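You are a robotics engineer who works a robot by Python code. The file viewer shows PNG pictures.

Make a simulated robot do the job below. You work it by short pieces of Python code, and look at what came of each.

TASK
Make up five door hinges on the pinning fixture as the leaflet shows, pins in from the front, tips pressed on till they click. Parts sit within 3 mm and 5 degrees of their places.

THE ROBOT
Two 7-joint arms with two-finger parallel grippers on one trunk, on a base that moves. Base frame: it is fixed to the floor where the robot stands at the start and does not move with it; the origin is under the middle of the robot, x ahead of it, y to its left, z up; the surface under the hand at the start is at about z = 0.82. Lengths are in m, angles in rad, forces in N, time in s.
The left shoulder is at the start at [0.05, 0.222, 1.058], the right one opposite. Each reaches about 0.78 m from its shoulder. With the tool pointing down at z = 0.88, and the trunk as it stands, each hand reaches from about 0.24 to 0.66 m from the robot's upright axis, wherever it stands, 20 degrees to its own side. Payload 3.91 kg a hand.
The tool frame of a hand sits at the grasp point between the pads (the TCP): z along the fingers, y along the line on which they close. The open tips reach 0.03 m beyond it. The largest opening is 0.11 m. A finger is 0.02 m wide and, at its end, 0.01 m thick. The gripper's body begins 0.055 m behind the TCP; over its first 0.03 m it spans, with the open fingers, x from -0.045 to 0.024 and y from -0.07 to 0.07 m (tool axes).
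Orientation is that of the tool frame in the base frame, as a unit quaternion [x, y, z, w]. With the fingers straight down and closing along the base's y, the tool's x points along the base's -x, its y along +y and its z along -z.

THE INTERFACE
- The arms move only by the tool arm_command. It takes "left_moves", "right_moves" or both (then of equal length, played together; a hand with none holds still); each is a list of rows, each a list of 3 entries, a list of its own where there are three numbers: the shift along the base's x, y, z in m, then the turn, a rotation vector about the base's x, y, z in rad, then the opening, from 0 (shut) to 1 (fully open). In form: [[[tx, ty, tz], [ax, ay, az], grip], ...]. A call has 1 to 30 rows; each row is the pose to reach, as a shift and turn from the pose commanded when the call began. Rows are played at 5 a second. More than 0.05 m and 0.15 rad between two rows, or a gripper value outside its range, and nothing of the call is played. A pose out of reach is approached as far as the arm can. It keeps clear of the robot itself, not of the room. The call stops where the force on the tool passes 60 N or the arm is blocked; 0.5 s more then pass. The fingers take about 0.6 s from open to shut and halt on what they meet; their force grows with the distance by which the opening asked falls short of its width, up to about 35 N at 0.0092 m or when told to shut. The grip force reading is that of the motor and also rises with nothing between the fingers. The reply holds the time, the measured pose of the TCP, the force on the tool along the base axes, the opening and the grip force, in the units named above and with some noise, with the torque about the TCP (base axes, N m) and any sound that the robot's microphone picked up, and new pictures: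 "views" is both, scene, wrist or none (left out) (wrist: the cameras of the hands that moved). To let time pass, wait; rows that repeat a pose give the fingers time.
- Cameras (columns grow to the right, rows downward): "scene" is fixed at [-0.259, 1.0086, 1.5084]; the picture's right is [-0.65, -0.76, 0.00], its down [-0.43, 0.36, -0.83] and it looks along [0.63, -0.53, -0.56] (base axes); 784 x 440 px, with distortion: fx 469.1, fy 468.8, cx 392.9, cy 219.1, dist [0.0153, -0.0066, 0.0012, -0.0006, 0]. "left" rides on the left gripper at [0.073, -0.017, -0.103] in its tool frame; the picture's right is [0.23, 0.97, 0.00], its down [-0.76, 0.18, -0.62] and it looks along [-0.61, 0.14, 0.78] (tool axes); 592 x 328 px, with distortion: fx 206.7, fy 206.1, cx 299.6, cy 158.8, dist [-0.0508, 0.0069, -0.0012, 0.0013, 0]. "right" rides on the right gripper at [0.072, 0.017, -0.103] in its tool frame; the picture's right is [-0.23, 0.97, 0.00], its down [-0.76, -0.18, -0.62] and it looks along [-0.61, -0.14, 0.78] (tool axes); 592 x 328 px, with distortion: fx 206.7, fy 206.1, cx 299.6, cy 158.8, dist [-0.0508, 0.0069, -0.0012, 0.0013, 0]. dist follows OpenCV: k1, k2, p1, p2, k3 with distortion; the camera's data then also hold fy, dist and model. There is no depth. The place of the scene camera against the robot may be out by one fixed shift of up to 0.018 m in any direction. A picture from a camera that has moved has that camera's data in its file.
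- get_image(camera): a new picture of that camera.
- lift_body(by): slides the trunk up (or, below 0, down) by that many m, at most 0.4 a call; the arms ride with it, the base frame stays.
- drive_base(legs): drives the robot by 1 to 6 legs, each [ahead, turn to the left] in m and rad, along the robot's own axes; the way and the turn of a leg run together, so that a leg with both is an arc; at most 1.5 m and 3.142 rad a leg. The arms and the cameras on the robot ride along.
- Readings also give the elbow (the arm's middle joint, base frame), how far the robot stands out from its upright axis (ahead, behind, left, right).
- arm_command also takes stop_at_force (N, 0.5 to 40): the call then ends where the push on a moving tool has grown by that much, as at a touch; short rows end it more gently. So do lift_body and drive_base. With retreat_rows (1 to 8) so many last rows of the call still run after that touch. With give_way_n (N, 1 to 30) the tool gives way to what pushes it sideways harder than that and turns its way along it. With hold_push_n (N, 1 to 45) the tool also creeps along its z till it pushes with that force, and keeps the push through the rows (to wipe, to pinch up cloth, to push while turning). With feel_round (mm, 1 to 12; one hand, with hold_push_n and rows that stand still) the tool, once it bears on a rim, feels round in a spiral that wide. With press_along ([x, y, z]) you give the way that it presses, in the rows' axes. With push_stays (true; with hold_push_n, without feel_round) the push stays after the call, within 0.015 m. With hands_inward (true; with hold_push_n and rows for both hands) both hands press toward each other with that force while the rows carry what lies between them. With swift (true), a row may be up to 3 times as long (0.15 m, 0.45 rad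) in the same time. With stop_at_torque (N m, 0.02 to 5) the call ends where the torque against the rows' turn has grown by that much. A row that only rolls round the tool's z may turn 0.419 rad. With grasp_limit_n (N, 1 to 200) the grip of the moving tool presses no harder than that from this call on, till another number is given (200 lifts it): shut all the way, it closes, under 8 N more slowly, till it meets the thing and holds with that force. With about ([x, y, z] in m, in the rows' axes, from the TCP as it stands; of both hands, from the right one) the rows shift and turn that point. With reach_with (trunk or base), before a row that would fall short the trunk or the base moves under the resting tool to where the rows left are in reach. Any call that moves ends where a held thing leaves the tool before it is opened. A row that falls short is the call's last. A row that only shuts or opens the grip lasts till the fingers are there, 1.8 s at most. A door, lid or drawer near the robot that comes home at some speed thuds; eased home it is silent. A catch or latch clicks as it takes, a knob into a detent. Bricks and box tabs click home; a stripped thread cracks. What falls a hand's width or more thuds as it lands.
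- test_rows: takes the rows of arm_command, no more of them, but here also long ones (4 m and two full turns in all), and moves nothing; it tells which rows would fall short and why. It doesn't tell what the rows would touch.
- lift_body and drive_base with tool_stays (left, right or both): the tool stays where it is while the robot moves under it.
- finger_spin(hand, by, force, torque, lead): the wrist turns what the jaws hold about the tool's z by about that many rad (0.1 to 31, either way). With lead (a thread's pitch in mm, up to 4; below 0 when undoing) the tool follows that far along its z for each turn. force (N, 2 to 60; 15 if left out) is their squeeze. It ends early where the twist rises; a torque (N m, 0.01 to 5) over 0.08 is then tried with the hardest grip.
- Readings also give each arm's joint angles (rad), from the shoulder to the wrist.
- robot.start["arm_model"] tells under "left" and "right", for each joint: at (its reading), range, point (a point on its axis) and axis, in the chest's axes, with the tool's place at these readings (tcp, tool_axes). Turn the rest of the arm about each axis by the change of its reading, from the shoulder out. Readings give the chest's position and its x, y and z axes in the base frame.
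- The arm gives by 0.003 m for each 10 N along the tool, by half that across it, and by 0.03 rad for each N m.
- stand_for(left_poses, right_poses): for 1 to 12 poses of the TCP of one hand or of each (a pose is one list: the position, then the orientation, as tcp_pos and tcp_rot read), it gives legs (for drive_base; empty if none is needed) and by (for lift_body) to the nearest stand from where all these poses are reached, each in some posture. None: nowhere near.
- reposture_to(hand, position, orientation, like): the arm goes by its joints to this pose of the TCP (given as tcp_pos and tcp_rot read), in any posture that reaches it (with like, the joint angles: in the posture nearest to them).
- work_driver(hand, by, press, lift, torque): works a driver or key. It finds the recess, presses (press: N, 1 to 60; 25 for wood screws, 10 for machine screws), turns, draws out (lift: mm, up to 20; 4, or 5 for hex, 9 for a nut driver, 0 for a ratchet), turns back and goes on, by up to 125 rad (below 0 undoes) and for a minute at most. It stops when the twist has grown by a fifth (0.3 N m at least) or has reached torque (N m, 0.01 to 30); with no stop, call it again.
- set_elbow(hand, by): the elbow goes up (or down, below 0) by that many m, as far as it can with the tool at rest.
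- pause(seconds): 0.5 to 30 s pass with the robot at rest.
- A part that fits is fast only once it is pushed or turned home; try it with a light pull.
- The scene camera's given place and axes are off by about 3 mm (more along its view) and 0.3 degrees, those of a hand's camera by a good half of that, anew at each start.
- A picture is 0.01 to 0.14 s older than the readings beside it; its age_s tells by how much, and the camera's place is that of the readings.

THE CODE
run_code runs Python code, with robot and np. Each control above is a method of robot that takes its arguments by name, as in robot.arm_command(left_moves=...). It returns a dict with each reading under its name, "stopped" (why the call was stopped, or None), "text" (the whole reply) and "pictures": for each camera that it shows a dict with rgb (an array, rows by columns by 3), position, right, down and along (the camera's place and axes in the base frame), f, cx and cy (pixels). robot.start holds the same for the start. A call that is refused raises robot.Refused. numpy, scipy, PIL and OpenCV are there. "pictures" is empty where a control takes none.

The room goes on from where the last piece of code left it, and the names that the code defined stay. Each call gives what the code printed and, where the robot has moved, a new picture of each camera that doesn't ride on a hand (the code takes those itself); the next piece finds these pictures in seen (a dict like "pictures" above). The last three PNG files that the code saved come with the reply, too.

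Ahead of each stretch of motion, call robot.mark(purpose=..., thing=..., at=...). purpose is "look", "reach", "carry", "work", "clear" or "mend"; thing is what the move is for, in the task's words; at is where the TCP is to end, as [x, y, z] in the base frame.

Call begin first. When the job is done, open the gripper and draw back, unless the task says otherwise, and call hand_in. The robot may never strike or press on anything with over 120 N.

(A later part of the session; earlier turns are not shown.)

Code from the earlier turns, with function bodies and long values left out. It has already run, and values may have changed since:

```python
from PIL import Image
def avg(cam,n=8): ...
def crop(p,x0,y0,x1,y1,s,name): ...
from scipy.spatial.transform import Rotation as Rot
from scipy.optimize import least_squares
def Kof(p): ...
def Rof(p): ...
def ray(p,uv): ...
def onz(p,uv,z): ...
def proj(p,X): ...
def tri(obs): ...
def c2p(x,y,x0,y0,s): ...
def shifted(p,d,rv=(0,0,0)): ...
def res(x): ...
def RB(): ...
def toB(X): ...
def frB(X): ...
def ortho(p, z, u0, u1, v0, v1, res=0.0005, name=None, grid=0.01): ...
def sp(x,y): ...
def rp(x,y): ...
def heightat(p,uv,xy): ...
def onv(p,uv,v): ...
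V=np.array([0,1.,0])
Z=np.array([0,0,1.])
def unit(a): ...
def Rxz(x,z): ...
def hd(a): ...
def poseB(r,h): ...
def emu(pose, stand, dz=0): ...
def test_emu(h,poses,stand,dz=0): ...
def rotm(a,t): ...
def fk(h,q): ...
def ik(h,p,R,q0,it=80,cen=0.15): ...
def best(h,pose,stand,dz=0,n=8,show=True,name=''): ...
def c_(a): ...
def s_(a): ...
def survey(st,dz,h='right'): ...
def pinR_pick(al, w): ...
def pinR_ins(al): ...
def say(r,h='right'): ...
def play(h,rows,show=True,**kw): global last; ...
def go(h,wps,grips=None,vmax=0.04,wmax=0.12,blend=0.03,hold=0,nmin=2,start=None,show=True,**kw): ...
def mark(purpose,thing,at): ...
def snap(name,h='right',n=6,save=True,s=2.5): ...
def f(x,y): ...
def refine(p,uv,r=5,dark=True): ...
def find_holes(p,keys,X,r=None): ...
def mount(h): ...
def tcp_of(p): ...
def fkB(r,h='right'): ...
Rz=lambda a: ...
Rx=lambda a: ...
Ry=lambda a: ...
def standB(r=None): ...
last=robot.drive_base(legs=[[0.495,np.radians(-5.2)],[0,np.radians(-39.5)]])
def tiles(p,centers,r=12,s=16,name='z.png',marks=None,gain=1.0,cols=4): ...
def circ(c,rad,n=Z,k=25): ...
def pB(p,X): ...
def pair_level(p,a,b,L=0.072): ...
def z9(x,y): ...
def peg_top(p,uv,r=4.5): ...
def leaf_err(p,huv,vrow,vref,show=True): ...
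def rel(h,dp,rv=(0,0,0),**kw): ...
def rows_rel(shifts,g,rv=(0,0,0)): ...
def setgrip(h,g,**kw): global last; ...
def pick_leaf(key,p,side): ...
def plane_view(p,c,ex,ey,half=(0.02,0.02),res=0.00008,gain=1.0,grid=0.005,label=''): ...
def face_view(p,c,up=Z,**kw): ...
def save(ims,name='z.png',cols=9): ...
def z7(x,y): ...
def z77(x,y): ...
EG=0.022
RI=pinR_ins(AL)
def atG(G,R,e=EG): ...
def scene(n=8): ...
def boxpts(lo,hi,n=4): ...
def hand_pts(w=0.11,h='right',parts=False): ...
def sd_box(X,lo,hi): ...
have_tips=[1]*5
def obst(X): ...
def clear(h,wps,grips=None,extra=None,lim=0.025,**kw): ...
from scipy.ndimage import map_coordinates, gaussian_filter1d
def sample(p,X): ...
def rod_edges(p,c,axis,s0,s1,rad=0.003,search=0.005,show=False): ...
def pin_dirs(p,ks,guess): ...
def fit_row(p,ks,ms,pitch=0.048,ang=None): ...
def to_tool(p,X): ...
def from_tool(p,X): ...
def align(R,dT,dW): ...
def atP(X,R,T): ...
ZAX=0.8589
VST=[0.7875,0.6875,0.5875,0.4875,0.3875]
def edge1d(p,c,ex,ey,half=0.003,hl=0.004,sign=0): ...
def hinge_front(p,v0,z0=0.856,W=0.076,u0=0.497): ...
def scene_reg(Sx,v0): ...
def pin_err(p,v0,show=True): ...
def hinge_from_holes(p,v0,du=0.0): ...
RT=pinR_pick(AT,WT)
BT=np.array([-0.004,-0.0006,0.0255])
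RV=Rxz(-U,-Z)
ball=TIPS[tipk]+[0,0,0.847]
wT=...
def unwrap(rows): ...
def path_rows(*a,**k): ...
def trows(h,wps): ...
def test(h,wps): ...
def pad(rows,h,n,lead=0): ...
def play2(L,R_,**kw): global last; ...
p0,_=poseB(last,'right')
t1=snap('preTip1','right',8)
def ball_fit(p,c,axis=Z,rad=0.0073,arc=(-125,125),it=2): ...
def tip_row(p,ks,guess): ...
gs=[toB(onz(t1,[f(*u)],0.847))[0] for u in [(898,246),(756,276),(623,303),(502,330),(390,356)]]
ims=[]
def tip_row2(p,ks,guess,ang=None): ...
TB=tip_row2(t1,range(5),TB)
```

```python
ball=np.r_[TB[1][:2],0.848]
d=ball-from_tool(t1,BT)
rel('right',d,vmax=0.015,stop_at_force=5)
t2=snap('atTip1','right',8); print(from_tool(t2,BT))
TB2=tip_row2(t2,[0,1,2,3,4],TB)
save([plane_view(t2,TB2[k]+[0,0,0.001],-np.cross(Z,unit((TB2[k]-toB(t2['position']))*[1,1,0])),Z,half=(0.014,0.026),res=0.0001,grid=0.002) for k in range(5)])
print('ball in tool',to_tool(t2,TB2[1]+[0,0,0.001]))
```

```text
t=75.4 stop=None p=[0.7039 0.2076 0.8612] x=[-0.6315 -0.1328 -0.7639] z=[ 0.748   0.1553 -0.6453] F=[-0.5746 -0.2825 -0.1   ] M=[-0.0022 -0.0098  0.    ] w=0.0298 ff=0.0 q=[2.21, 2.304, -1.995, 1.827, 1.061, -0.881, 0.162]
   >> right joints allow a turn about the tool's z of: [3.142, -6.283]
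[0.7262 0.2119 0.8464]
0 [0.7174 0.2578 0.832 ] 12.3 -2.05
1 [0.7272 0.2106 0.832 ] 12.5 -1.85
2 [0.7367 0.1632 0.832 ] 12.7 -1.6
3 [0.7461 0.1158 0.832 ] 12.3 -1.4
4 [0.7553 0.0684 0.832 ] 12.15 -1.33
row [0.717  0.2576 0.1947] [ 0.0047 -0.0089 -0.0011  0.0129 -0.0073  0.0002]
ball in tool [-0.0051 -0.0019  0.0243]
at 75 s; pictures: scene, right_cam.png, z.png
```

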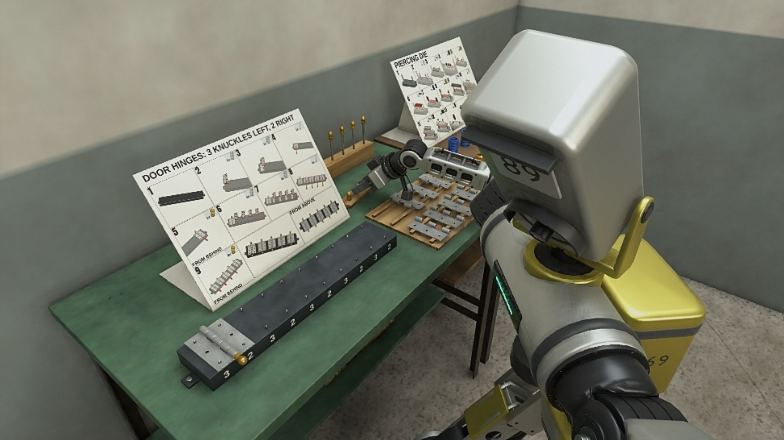

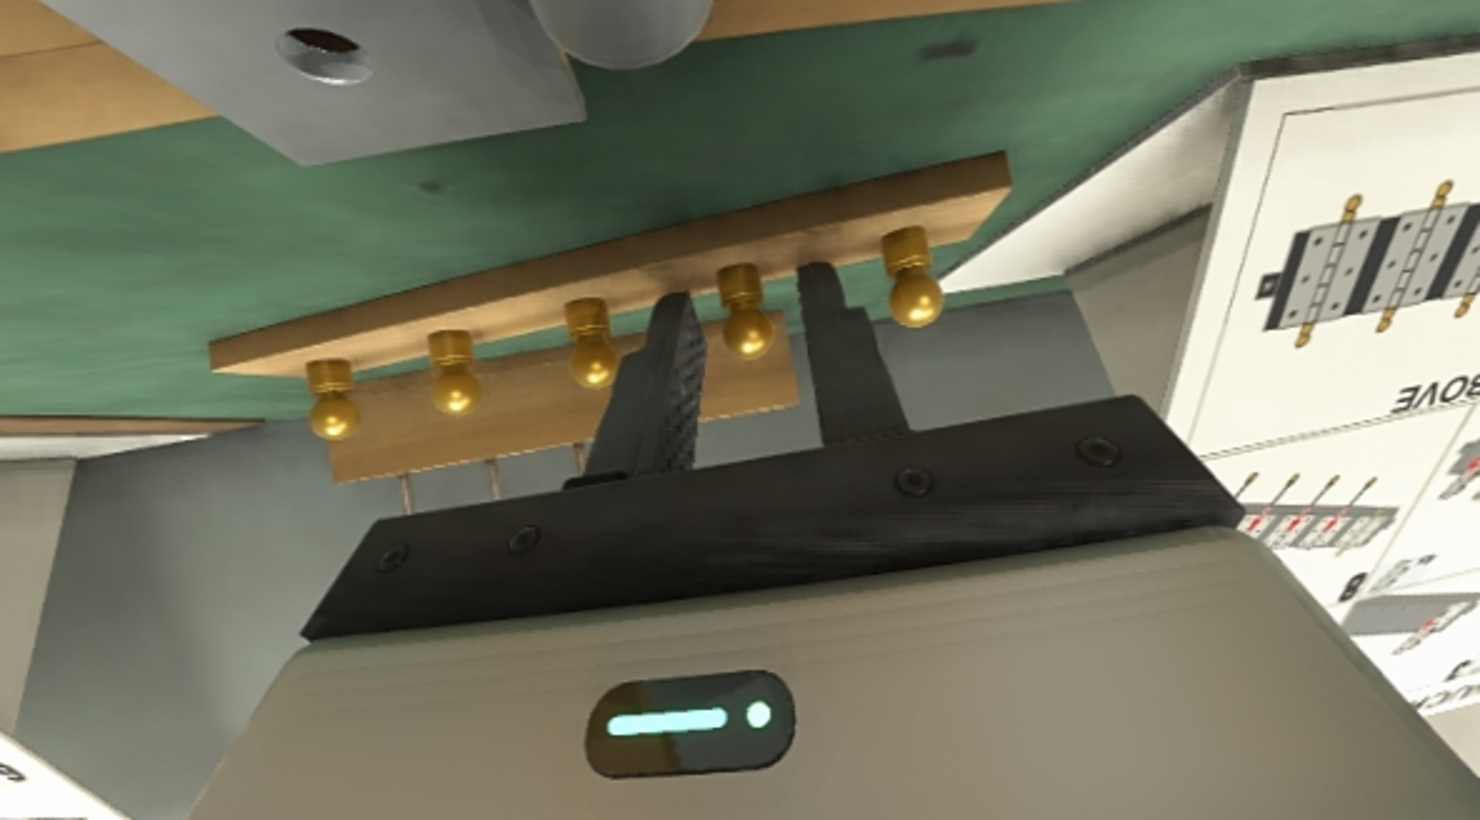

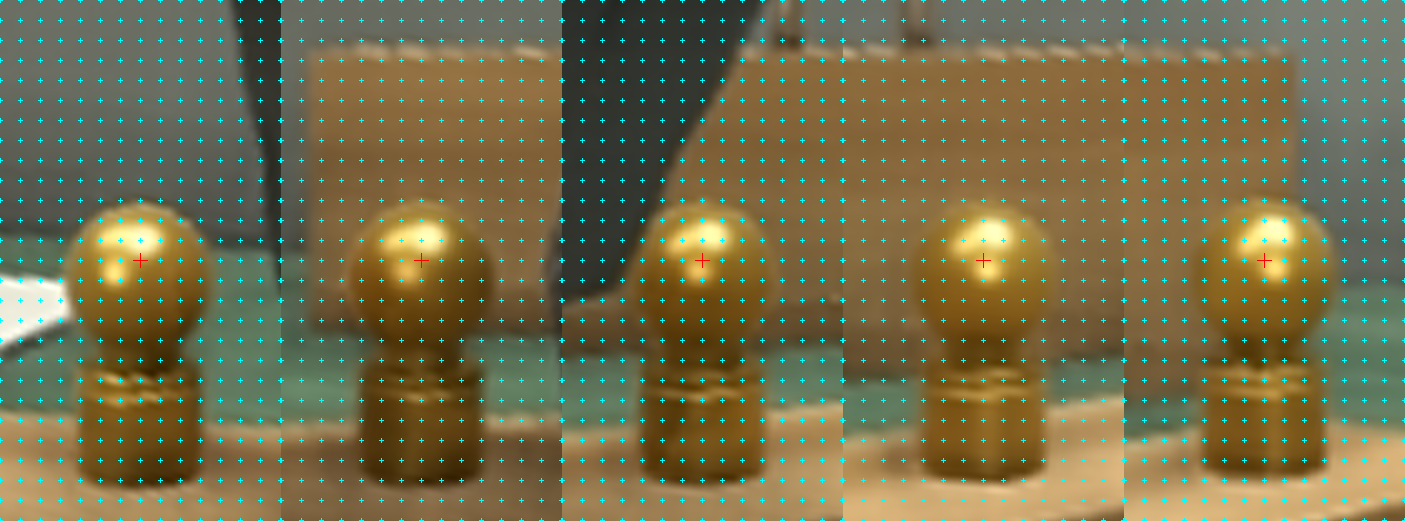

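```python
sh=tcp_of(t2)[1]@np.array([0,-0.001,0])
play('right',rows_rel([sh],0.19)+rows_rel([sh]*5,0.0),grasp_limit_n=7)
t3=snap('gripTip1','right',8,save=False)
have_tips[1]=0
mark('carry','tip',atP((0.678,0.195,0.8273),RV,BT)[0])
p0,R0_=poseB(last,'right'); b0=p0+R0_@BT
wF=[atP(b0+[0,0,0.012],RT,BT),atP((0.685,0.20,0.862),pinR_pick(15,4),BT),atP((0.660,0.195,0.843),RV,BT)]
clear('right',wF); test('right',wF+[atP((0.68,0.195,0.826),RV,BT)])
crop(t3,240,80,360,170,10,'z.png')
```

```text
t=77.7 stop=None p=[0.7054 0.2074 0.8607] x=[-0.6308 -0.1331 -0.7645] z=[ 0.7485  0.1556 -0.6447] F=[-0.2273 -0.5642  0.4   ] M=[-0.0076  0.0119  0.03  ] w=0.0136 ff=6.0 q=[2.208, 2.306, -1.991, 1.824, 1.066, -0.88, 0.155]
   >> right joints allow a turn about the tool's z of: [3.142, -6.283]
10 rows; near: {('finger', 'table'): (np.float64(0.0185), 9), ('cam', 'tray'): (np.float64(0.0108), 0), ('finger', 'tray'): (np.float64(0.014), 9)}
TEST: every row is in reach
at 78 s; pictures: scene, z.png
```

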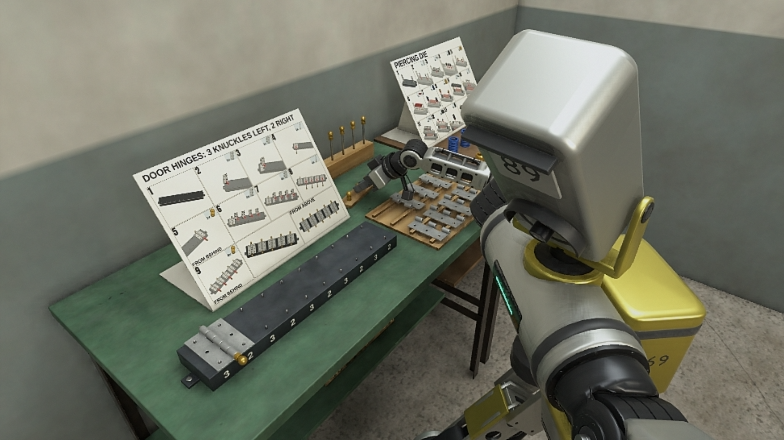

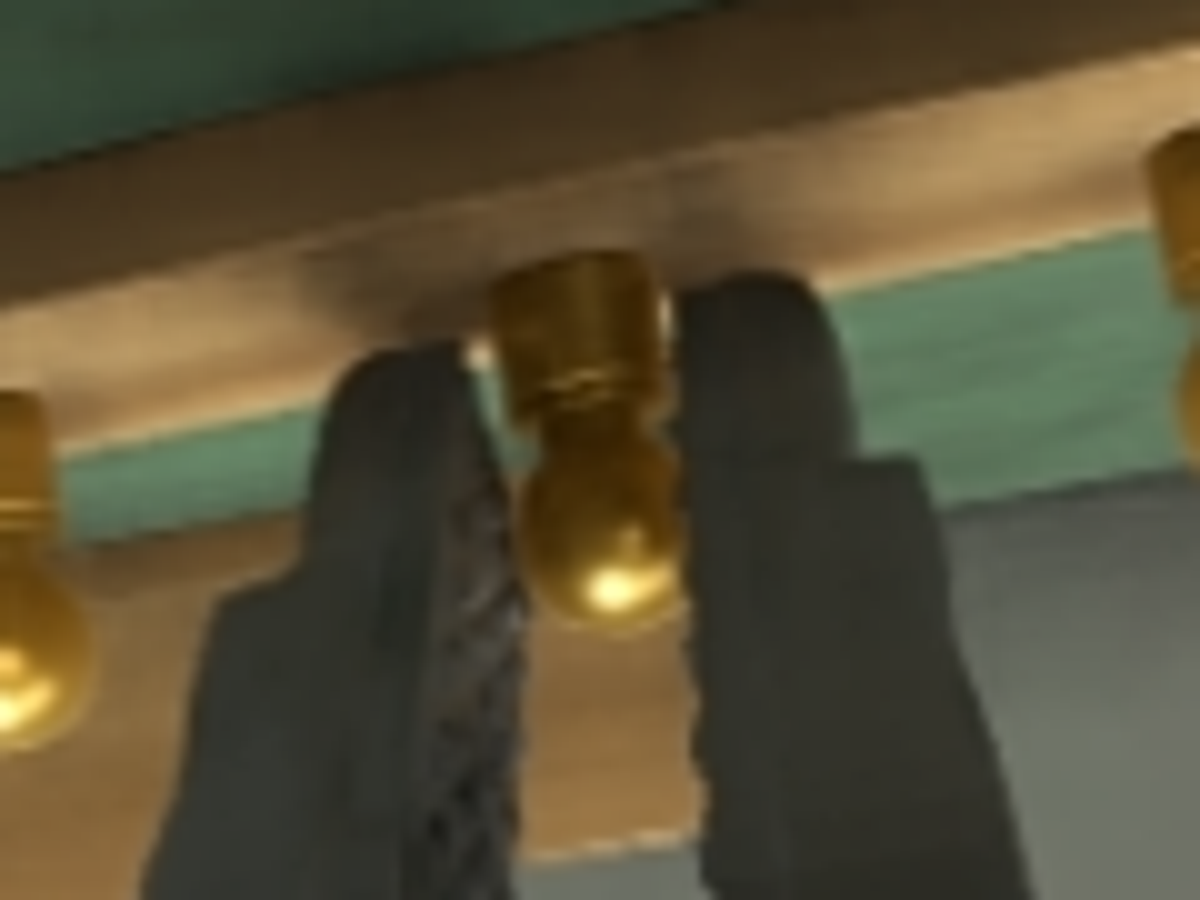

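```python
go('right',wF,vmax=0.02,blend=0.008)
t4=snap('preFlat1','right',8,save=False); print(from_tool(t4,BT))
crop(t4,240,80,360,170,6,'z.png')
```

```text
t=80.3 stop=None p=[0.6559 0.1946 0.8671] x=[-1.     -0.0046 -0.0042] z=[ 0.0042  0.0016 -1.    ] F=[ 0.1296  0.5858 -0.4   ] M=[0.0119 0.0076 0.01  ] w=0.0136 ff=6.3 q=[2.026, 1.899, -1.84, 1.489, 1.412, -1.719, 0.344]
   >> right joints allow a turn about the tool's z of: [2.618, -3.316]
[0.66   0.1933 0.8423]
at 80 s; pictures: scene, z.png
```

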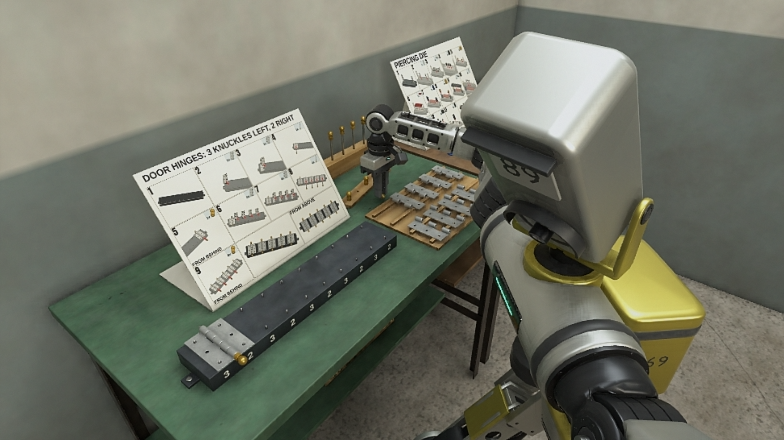

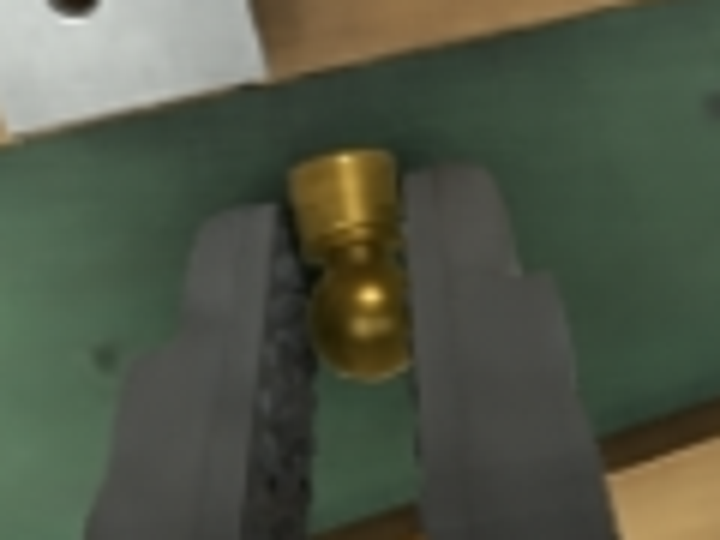

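```python
mark('work','tip',poseB(last,'right')[0]+[0.018,0,-0.0155])
rows=rows_rel([(0.001,0,-0.003),(0.005,0,-0.006),(0.009,0,-0.009),(0.013,0,-0.012),(0.016,0,-0.0142),(0.018,0,-0.0155),(0.018,0,-0.0155)],0.0)
play('right',rows,stop_at_force=9)
t5=snap('flat1','right',8,save=False); print(from_tool(t5,BT))
def tip_overlay(p,bT,ang,name='z.png',yaw=0):
    d=np.array([c_(ang),yaw,s_(ang)]); tp,Rt=tcp_of(p); b=tp+Rt@bT; dw=Rt@d; o=toB(p['position'])
    mk=[pB(p,circ(b,0.0073,b-o)),pB(p,circ(b+dw*0.020,0.0063,dw)),pB(p,circ(b+dw*0.008,0.0063,dw)),pB(p,circ(b+dw*0.020,0.003,dw))]
    c=pB(p,b+dw*0.007)[0]
    tiles(p,[c],r=28,s=12,marks=mk,name='_a.png',gain=1.3); tiles(p,[c],r=28,s=12,name='_b.png',gain=1.3)
    a=np.hstack([np.array(Image.open('_a.png')),np.array(Image.open('_b.png'))]); import os; os.remove('_a.png'); os.remove('_b.png'); Image.fromarray(a).save(name)
tip_overlay(t4,BT,40,'z0.png'); tip_overlay(t5,BT,3,'z.png')
```

```text
t=81.9 stop=None p=[0.6741 0.1954 0.8525] x=[-1.     -0.0046 -0.004 ] z=[ 0.004  -0.0004 -1.    ] F=[-0.3906  0.0864  0.1   ] M=[ 0.0119  0.0076 -0.02  ] w=0.0136 ff=6.5 q=[2.012, 1.838, -1.904, 1.393, 1.44, -1.641, 0.316]
   >> right joints allow a turn about the tool's z of: [2.618, -3.316]
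[0.6792 0.1943 0.8277]
at 82 s; pictures: scene, z0.png, z.png
```

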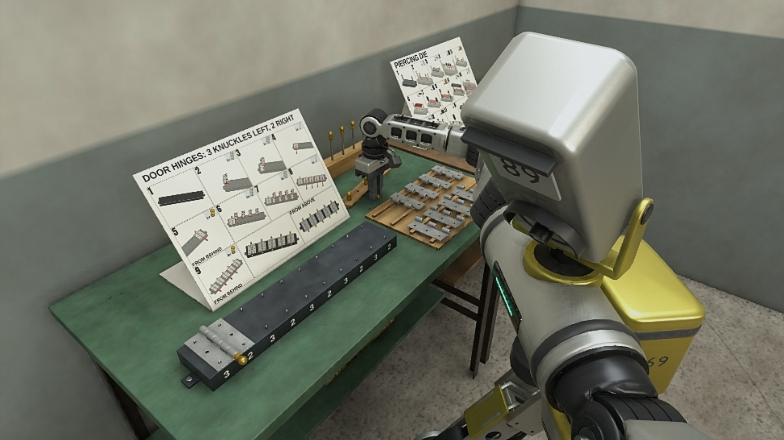

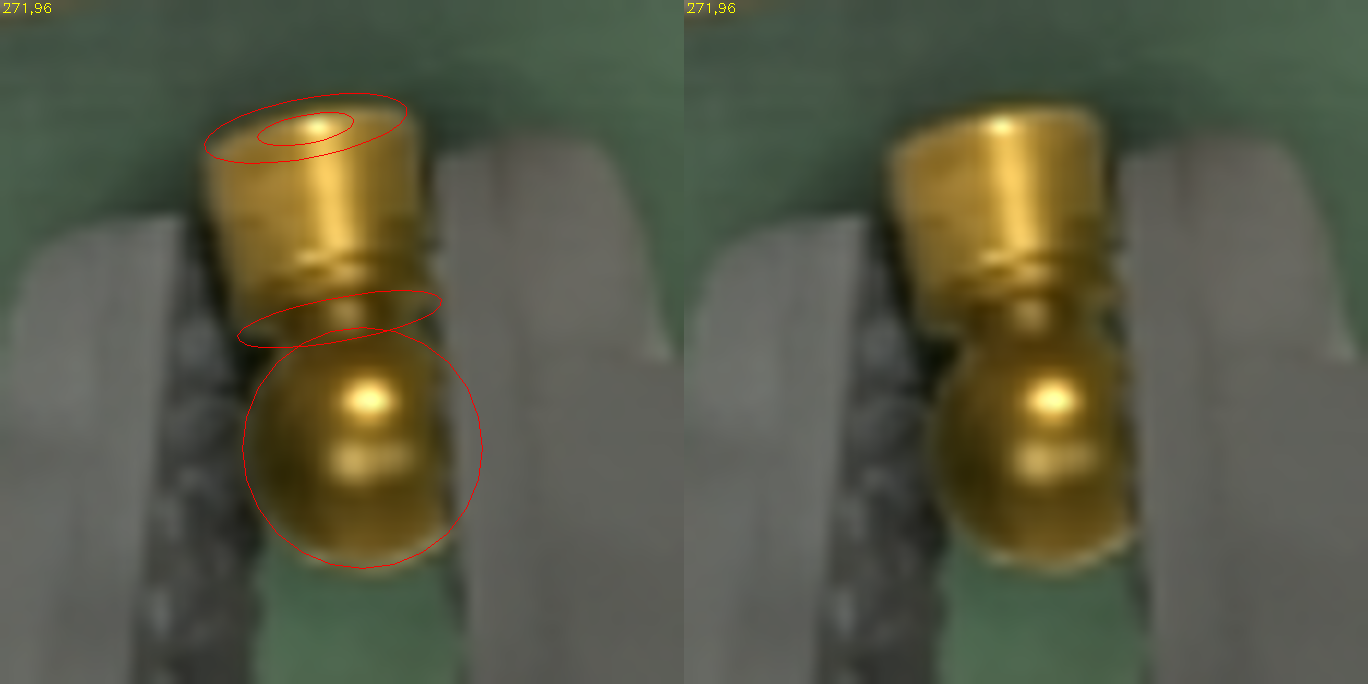

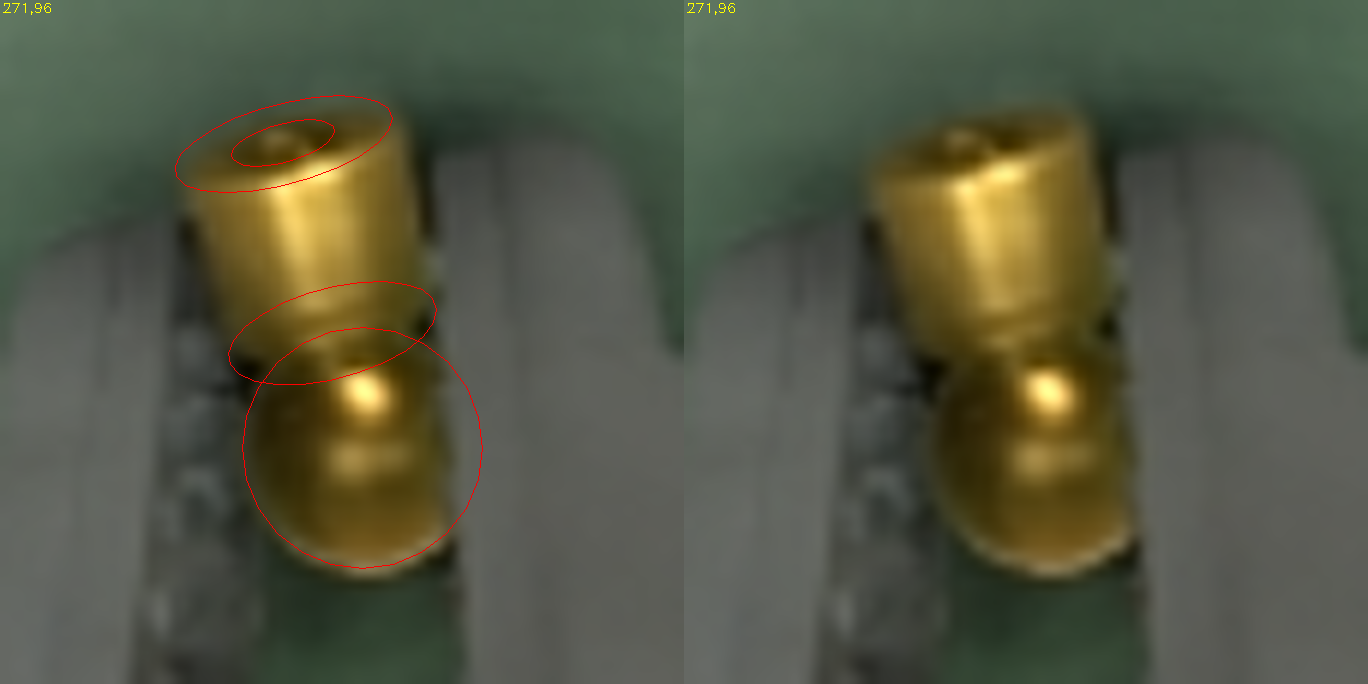

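```python
rows=rows_rel([(0.0004*k,0,-0.0008*k) for k in range(1,7)],0.0)
play('right',rows,stop_at_force=2.5)
t6=snap('flat1b','right',8,save=False); print(from_tool(t6,BT))
tip_overlay(t6,BT,3,'z0.png')
```

```text
t=83.7 stop=stopped in row 6 (right hand): the force on the tool changed by as much as was asked; the commanded pose now lies on the row's line, as far along as the tool got p=[0.6759 0.195  0.8498] x=[-1.     -0.0046 -0.0042] z=[ 0.0042  0.0016 -1.    ] F=[-1.3453  0.4001  0.7   ] M=[ 0.0369 -0.0184  0.01  ] w=0.0136 ff=6.1 q=[2.007, 1.834, -1.909, 1.386, 1.445, -1.628, 0.314]
   >> right joints allow a turn about the tool's z of: [2.618, -3.316]
   >> stopped in row 6 (right hand): the force on the tool changed by as much as was asked; the commanded pose now lies on the row's line, as far along as the tool got
[0.6807 0.1939 0.8251]
at 84 s; pictures: scene, z0.png
```

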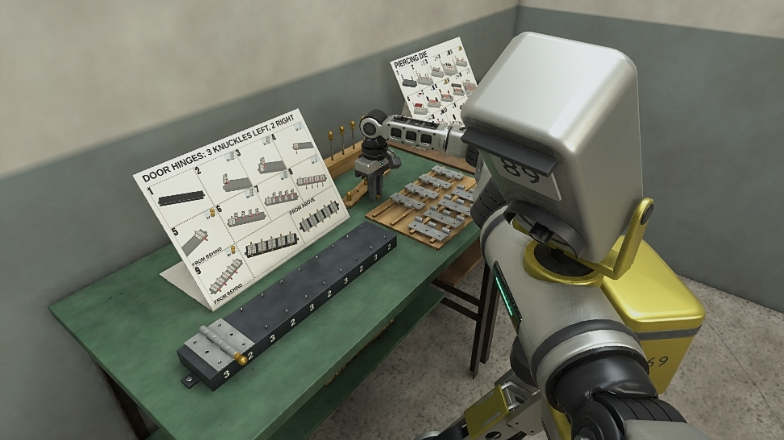

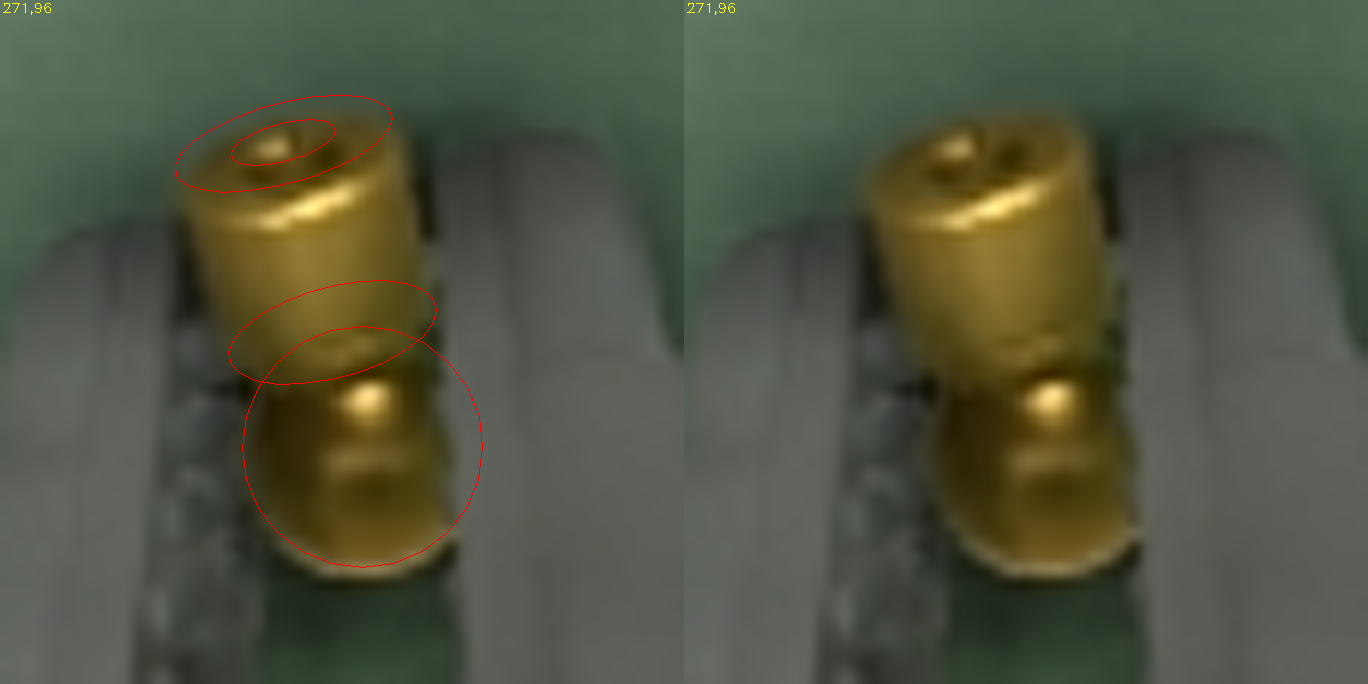

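```python
play('right',rows_rel([(0,0,0)]*2,0.0),grasp_limit_n=200)
t7=snap('firm1','right',8,save=False); tip_overlay(t7,BT,0,'z0.png')
RLB=pinR_pick(40,0)
st=tuple(standB())
Lpre=atG((0.40,VST[0],0.925),RLB)
p_,R_=emu(Lpre,st); qL,e,mg,pts_=ik('left',p_-[0,0,1.058],R_,[1.4,0.5,-1.4,1.8,1.0,-1.3,0.6],cen=0.0); print(qL,e,mg,pts_[3])
q0=np.array(last['left_joint angles'])
Q=Rz(st[2])
for s in np.linspace(0,1,9):
    p,R,pts_,_=fk('left',q0+(qL-q0)*s); print(Q@p+[st[0],st[1],1.058],Q@R[:,2],'elbow',Q@pts_[3]+[st[0],st[1],1.058])
```

```text
t=84.1 stop=None p=[0.6759 0.195  0.8498] x=[-1.     -0.0046 -0.0042] z=[ 0.0042  0.0016 -1.    ] F=[-0.1417  0.7483 -0.4   ] M=[-0.0022 -0.0098  0.04  ] w=0.0126 ff=34.5 q=[2.007, 1.834, -1.909, 1.388, 1.443, -1.628, 0.314]
   >> right joints allow a turn about the tool's z of: [2.618, -3.316]
[ 1.4128  0.4636 -1.3004  2.0055  1.0433 -1.299   0.7743] 1.769931140506143e-16 0.5077325642264943 [ 0.3222  0.338  -0.038 ]
[-0.0274  1.0396  1.0814] [ 0.0009  0.0016 -1.    ] elbow [-0.2584  0.8815  1.1996]
[-0.0296  1.0596  1.0257] [ 0.1027 -0.0192 -0.9945] elbow [-0.2748  0.8985  1.1423]
[-0.0016  1.0672  0.9708] [ 0.1905 -0.04   -0.9809] elbow [-0.2697  0.9183  1.0858]
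[0.0529 1.061  0.927 ] [ 0.2665 -0.0545 -0.9623] elbow [-0.244   0.9395  1.0365]
[0.1256 1.039  0.9008] [ 0.3354 -0.0574 -0.9403] elbow [-0.2005  0.9596  1.    ]
[0.2057 0.9997 0.8942] [ 0.4039 -0.0471 -0.9136] elbow [-0.144   0.9754  0.9797]
[0.2817 0.9428 0.904 ] [ 0.4778 -0.0273 -0.8781] elbow [-0.0799  0.9838  0.9773]
[0.3439 0.8704 0.923 ] [ 0.5589 -0.0075 -0.8292] elbow [-0.014   0.9818  0.9917]
[0.3859 0.7875 0.9419] [ 0.6428 -0.     -0.766 ] elbow [0.048  0.9672 1.02  ]
at 84 s; pictures: scene, z0.png
```

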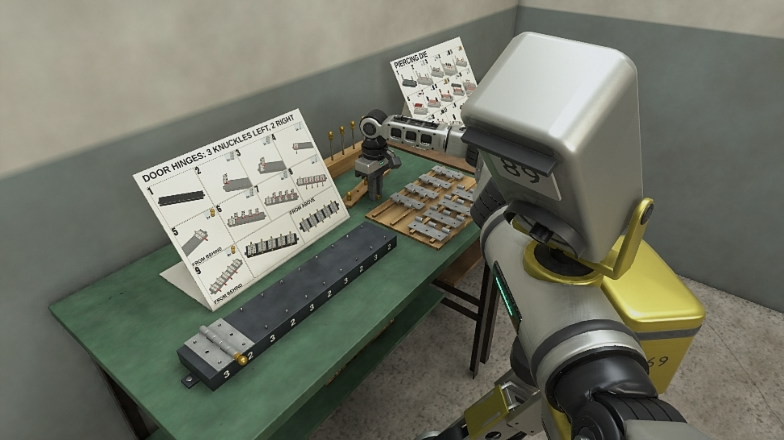

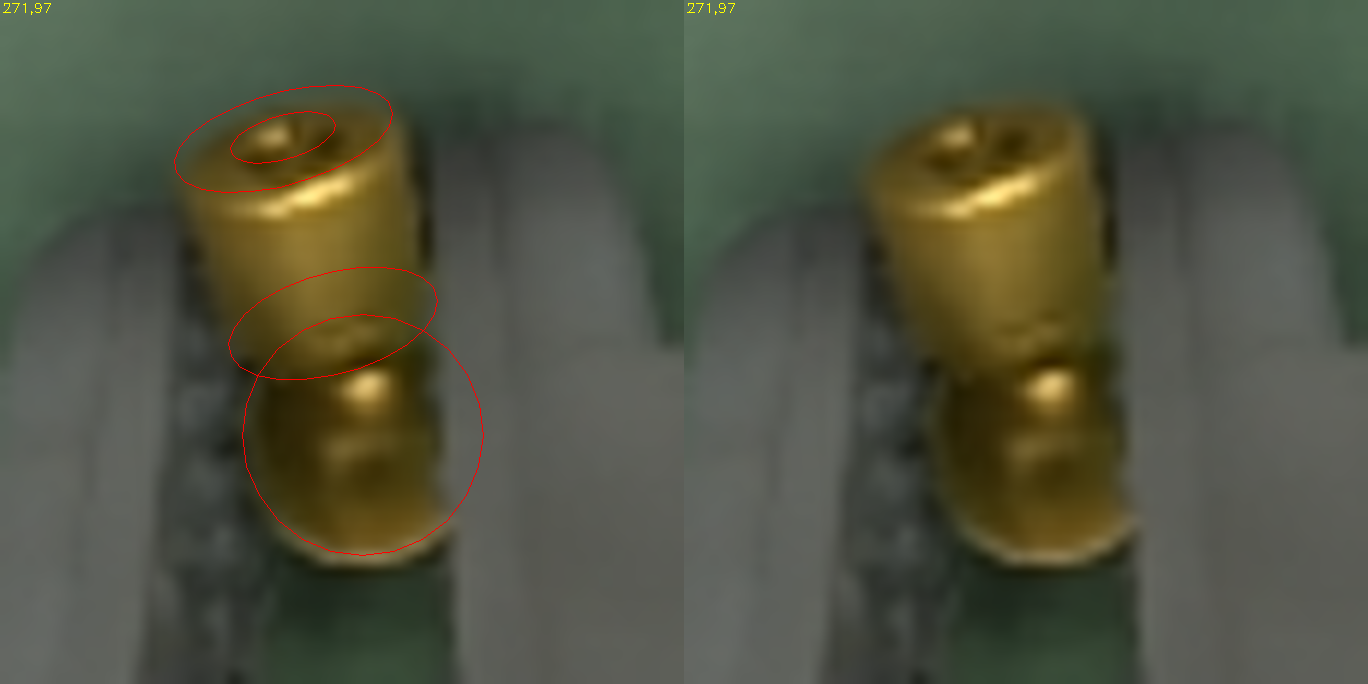

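```python
mark('reach','pin head',atG((0.478,VST[0],ZAX),RLB)[0])
last=robot.reposture_to(hand='left',position=[float(a) for a in frB(Lpre[0])],orientation=[float(a) for a in Rot.from_matrix(RB()@Lpre[1]).as_quat()],like=[float(a) for a in qL]); say(last,'left')
l1=snap('Lpre','left',8)
RS=Rx(10)@RV
sockT=np.array([0.0155,-0.0006,0.0248]); tdirT=np.array([1.,0,0])
p0,R0_=poseB(last,'right')
wS=[(p0+[-0.005,0,0.04],RV),atP((0.60,0.30,0.925),RV,sockT),atP((0.60,0.72,0.915),RS,sockT),atP((0.6115,VST[0],0.88),RS,sockT),atP((0.6115,VST[0],ZAX),RS,sockT)]
wL=[atG((0.478-0.028,VST[0],ZAX+0.014),RLB)]
clear('right',wS,vmax=0.045); clear('left',wL,[0.28])
Rr=path_rows('right',wS,vmax=0.045,blend=0.02); Lr=path_rows('left',wL,[0.28],vmax=0.012); n=max(len(Rr),len(Lr))
print(robot.test_rows(left_moves=pad(Lr,'left',n),right_moves=pad(Rr,'right',n))['text'])
```

```text
t=87.8 stop=None p=[0.3862 0.7872 0.9419] x=[-0.7672 -0.0017 -0.6414] z=[ 0.6414  0.0005 -0.7672] F=[0.4122 0.0112 0.4   ] M=[0.0184 0.0369 0.01  ] w=0.1101 ff=0.2 q=[1.386, 0.454, -1.271, 2.009, 1.031, -1.328, 0.764]
18 rows; near: {('finger', 'table'): (np.float64(0.0168), 0), ('finger', 'fixture'): (np.float64(0.022), 16)}
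2 rows; near: {}
every row is in reach
at 88 s; pictures: scene, left_cam.png
```

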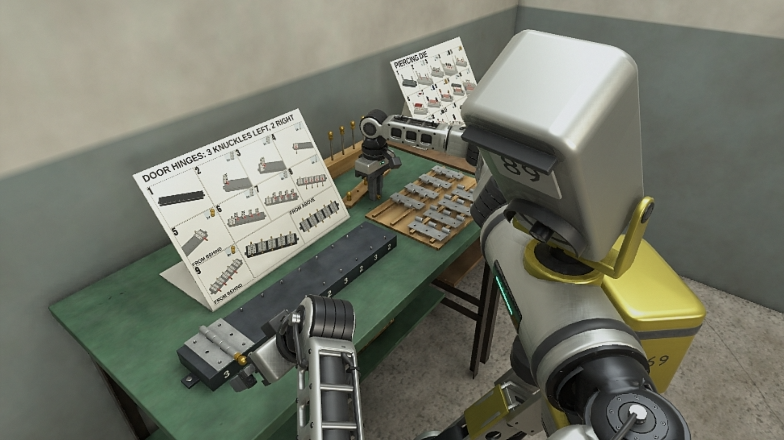

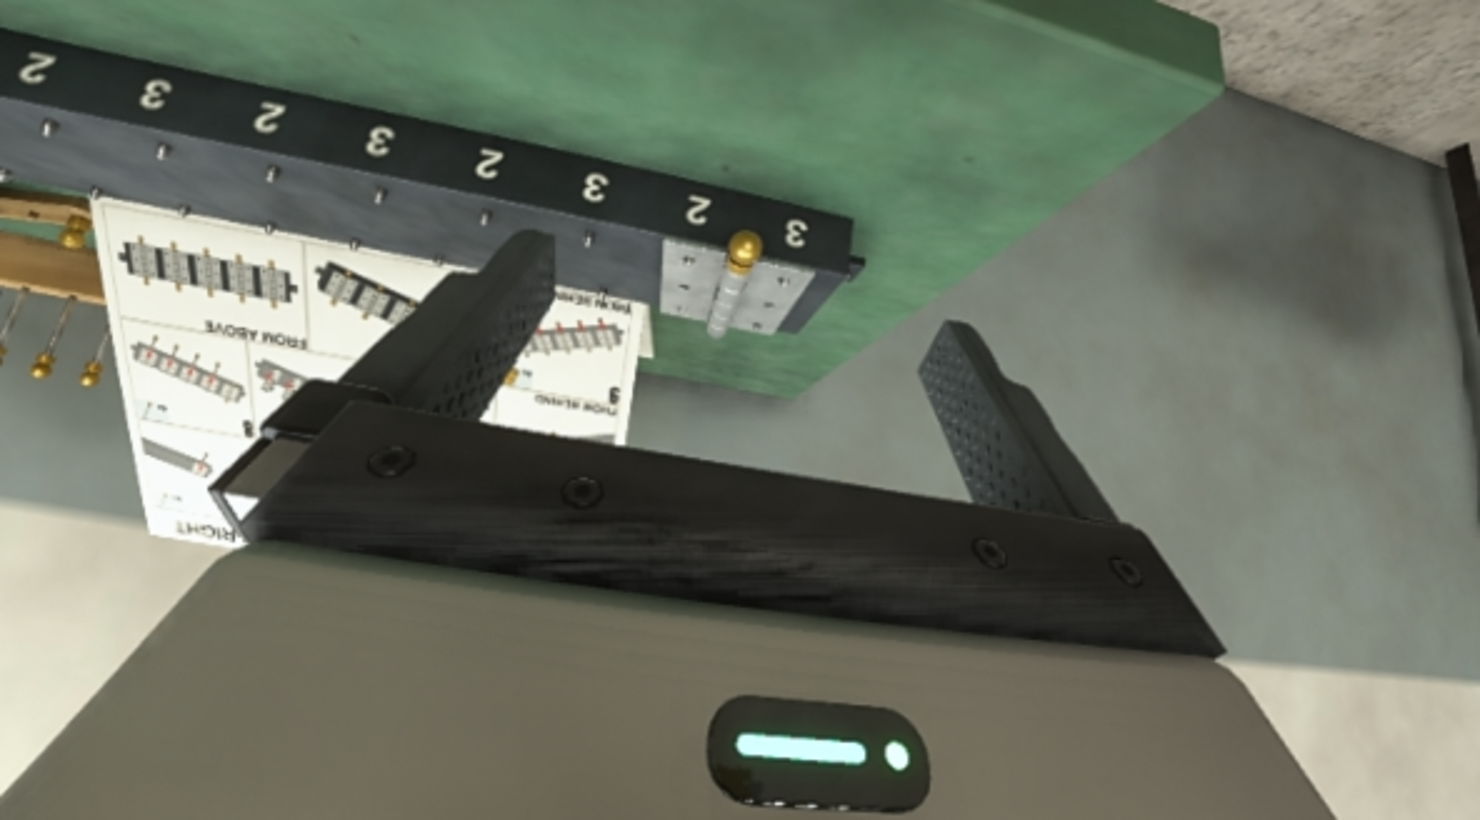

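```python
wL=[atG((0.478-0.016,VST[0],ZAX+0.006),RLB)]
Lr=path_rows('left',wL,[0.28],vmax=0.012); n=max(len(Rr),len(Lr))
mark('carry','tip',atP((0.595,VST[0],ZAX),RS,sockT)[0])
play2(pad(Lr,'left',n),pad(Rr,'right',n))
l2=snap('Lpre2','left',8); t8=snap('hovTip1','right',10)
print(from_tool(t8,sockT),from_tool(l2,[0,0,EG]))
```

```text
t=91.8 stop=None p=[0.4485 0.7858 0.8814] x=[-0.7662 -0.0025 -0.6426] z=[ 0.6426 -0.0016 -0.7662] F=[-0.6403  0.3465 -0.2   ] M=[ 0.0033 -0.0315 -0.03  ] w=0.0311 ff=0.0 q=[1.297, 0.305, -1.353, 1.742, 0.908, -1.182, 0.688]
   >> left joints allow a turn about the tool's z of: [4.712, -3.142]
   >> right joints allow a turn about the tool's z of: [1.745, -4.189]
t=91.8 stop=None p=[0.6258 0.785  0.8841] x=[-1.      0.      0.0052] z=[-0.0051  0.173  -0.9849] F=[ 0.7491 -0.7803  0.1   ] M=[ 0.0076 -0.0119  0.03  ] w=0.0126 ff=34.3 q=[1.686, 0.401, -1.78, 0.866, 1.827, -1.356, 1.19]
   >> left joints allow a turn about the tool's z of: [4.712, -3.142]
   >> right joints allow a turn about the tool's z of: [1.745, -4.189]
[0.6111 0.7889 0.8602] [0.4628 0.7864 0.8647]
at 92 s; pictures: scene, left_cam.png, right_cam.png
```

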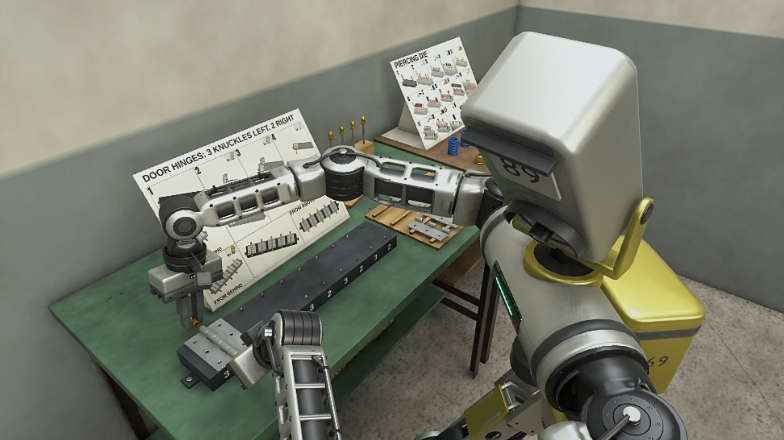

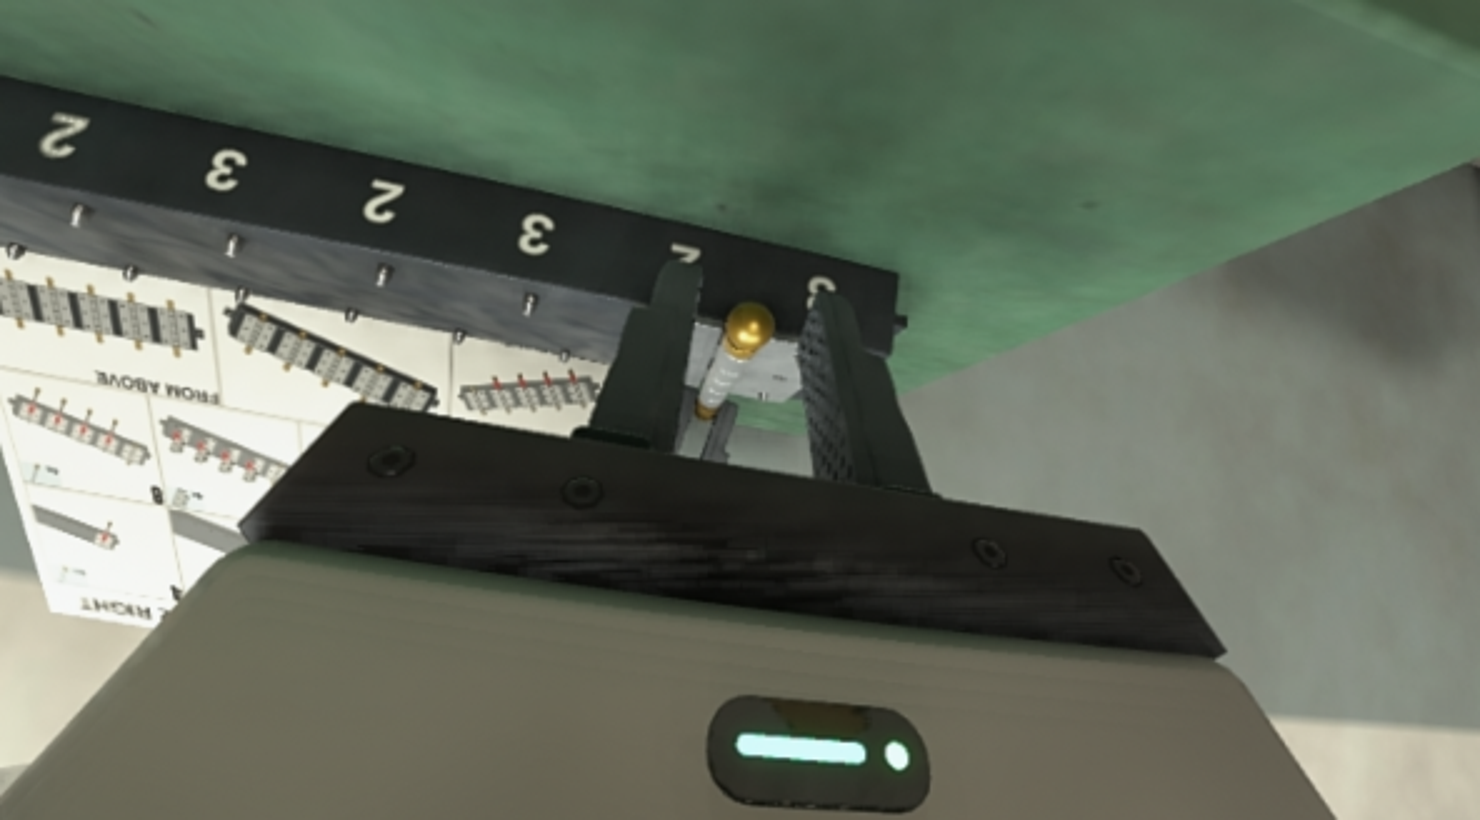

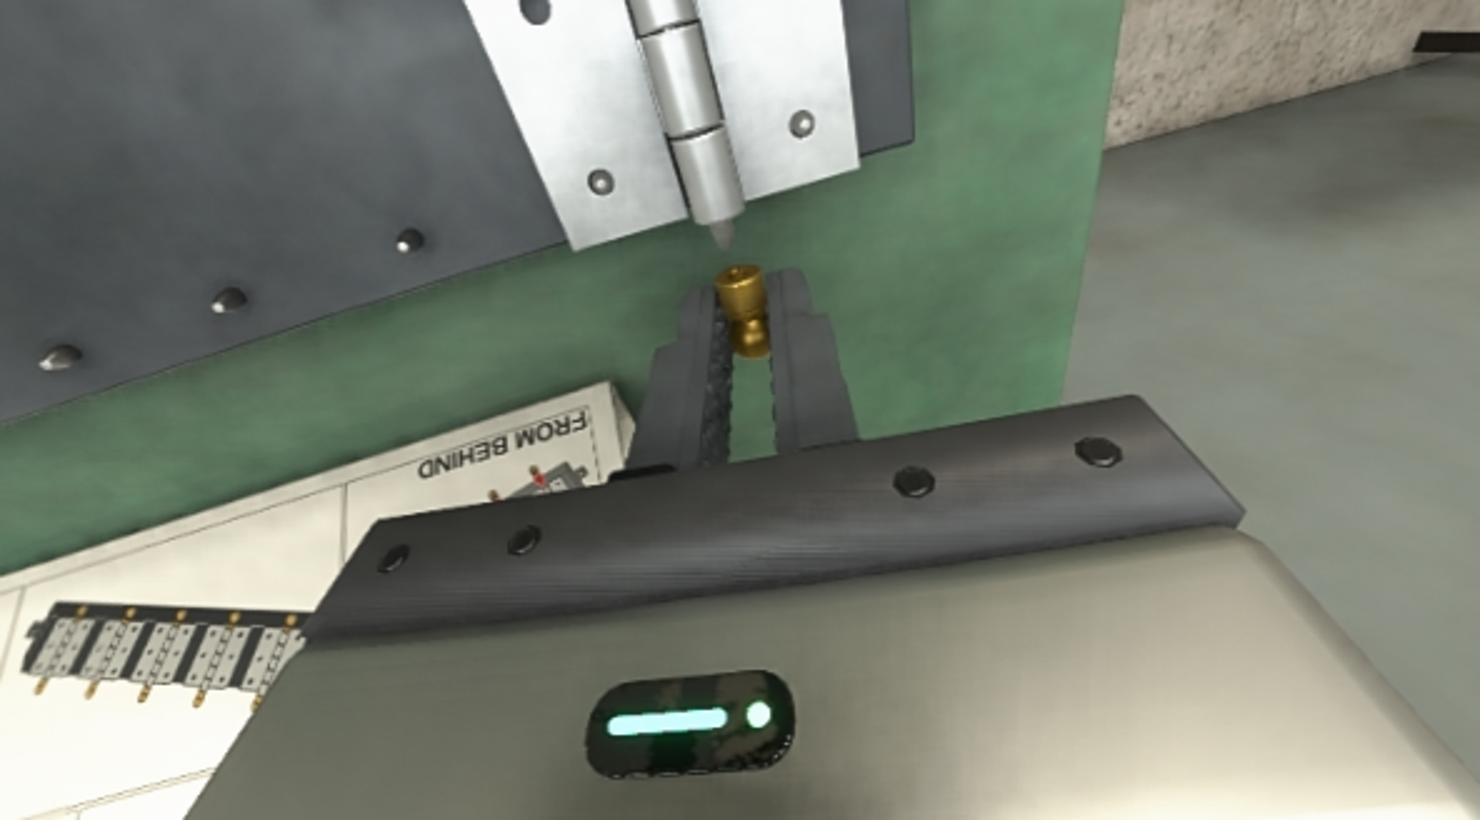

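```python
def finger_view(p,w):
    tp,Rt=tcp_of(p); return plane_view(p,tp+Rt@[0.01,0,0.02],Rt[:,1],Rt[:,2],half=(0.03,0.016),res=0.00008,grid=0.005,gain=1.8)
save([finger_view(l2,0.0311),finger_view(t2,0.0298)],'z0.png',cols=1)
def digit_fit(p,guess_u=0.497):
    # centroids of the digits on the front face -> distance of that face in this picture's frame
    out={}
    for k in range(10):
        v=0.8125-0.05*k; c=np.array([guess_u,v,0.836]); uv=pB(p,c)[0]
        if not(25<uv[0]<570 and 18<uv[1]<300): continue
        w=plane_view(p,c,V,Z,half=(0.014,0.012),res=0.0002,grid=0).astype(float).mean(2)
        bg=np.median(w); a=np.clip((w-bg)/(w.max()-bg)-0.15,0,1); yy,xx=np.mgrid[:w.shape[0],:w.shape[1]]
        out[k]=(c+V*((a*xx).sum()/a.sum()*0.0002-0.014)+Z*(0.012-(a*yy).sum()/a.sum()*0.0002),a.sum())
    return out
D=digit_fit(l2)
for k,v in D.items(): print(k,v)
o=toB(l2['position'])
ks=np.mean([0.1/(D[2][0][1]-D[4][0][1]),0.1/(D[3][0][1]-D[5][0][1])]); uF=o[0]+(0.497-o[0])*ks; print('front face',uF,ks)
c,r_,e=ball_fit(l2,(0.478,VST[0],ZAX),axis=-Z,arc=(-110,110)); print(c,r_,e)
hbL=o+(c-o)*(uF-0.019-o[0])/(c[0]-o[0]); print('head ball',hbL,'in tool',to_tool(l2,hbL))
save([face_view(l2,hbL,half=(0.03,0.03),res=0.0001,grid=0.005)[0]],'z1.png')
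```

```text
0 (array([0.497 , 0.8127, 0.8336]), np.float64(849.8131313131314))
1 (array([0.497 , 0.764 , 0.8301]), np.float64(594.1514705882354))
2 (array([0.497 , 0.7124, 0.8347]), np.float64(1350.817583497053))
3 (array([0.497 , 0.6623, 0.8344]), np.float64(1378.3359813084112))
4 (array([0.497 , 0.6114, 0.8343]), np.float64(1394.145173745174))
5 (array([0.497 , 0.5613, 0.8339]), np.float64(1321.1963414634145))
front face 0.49538878025406813 0.9905005366959085
[0.4784 0.7873 0.86  ] 0.007457329998488573 0.3737741442662651
head ball [0.4764 0.787  0.8607] in tool [-0.0078  0.0006  0.0338]
at 92 s; pictures: z0.png, z1.png
```

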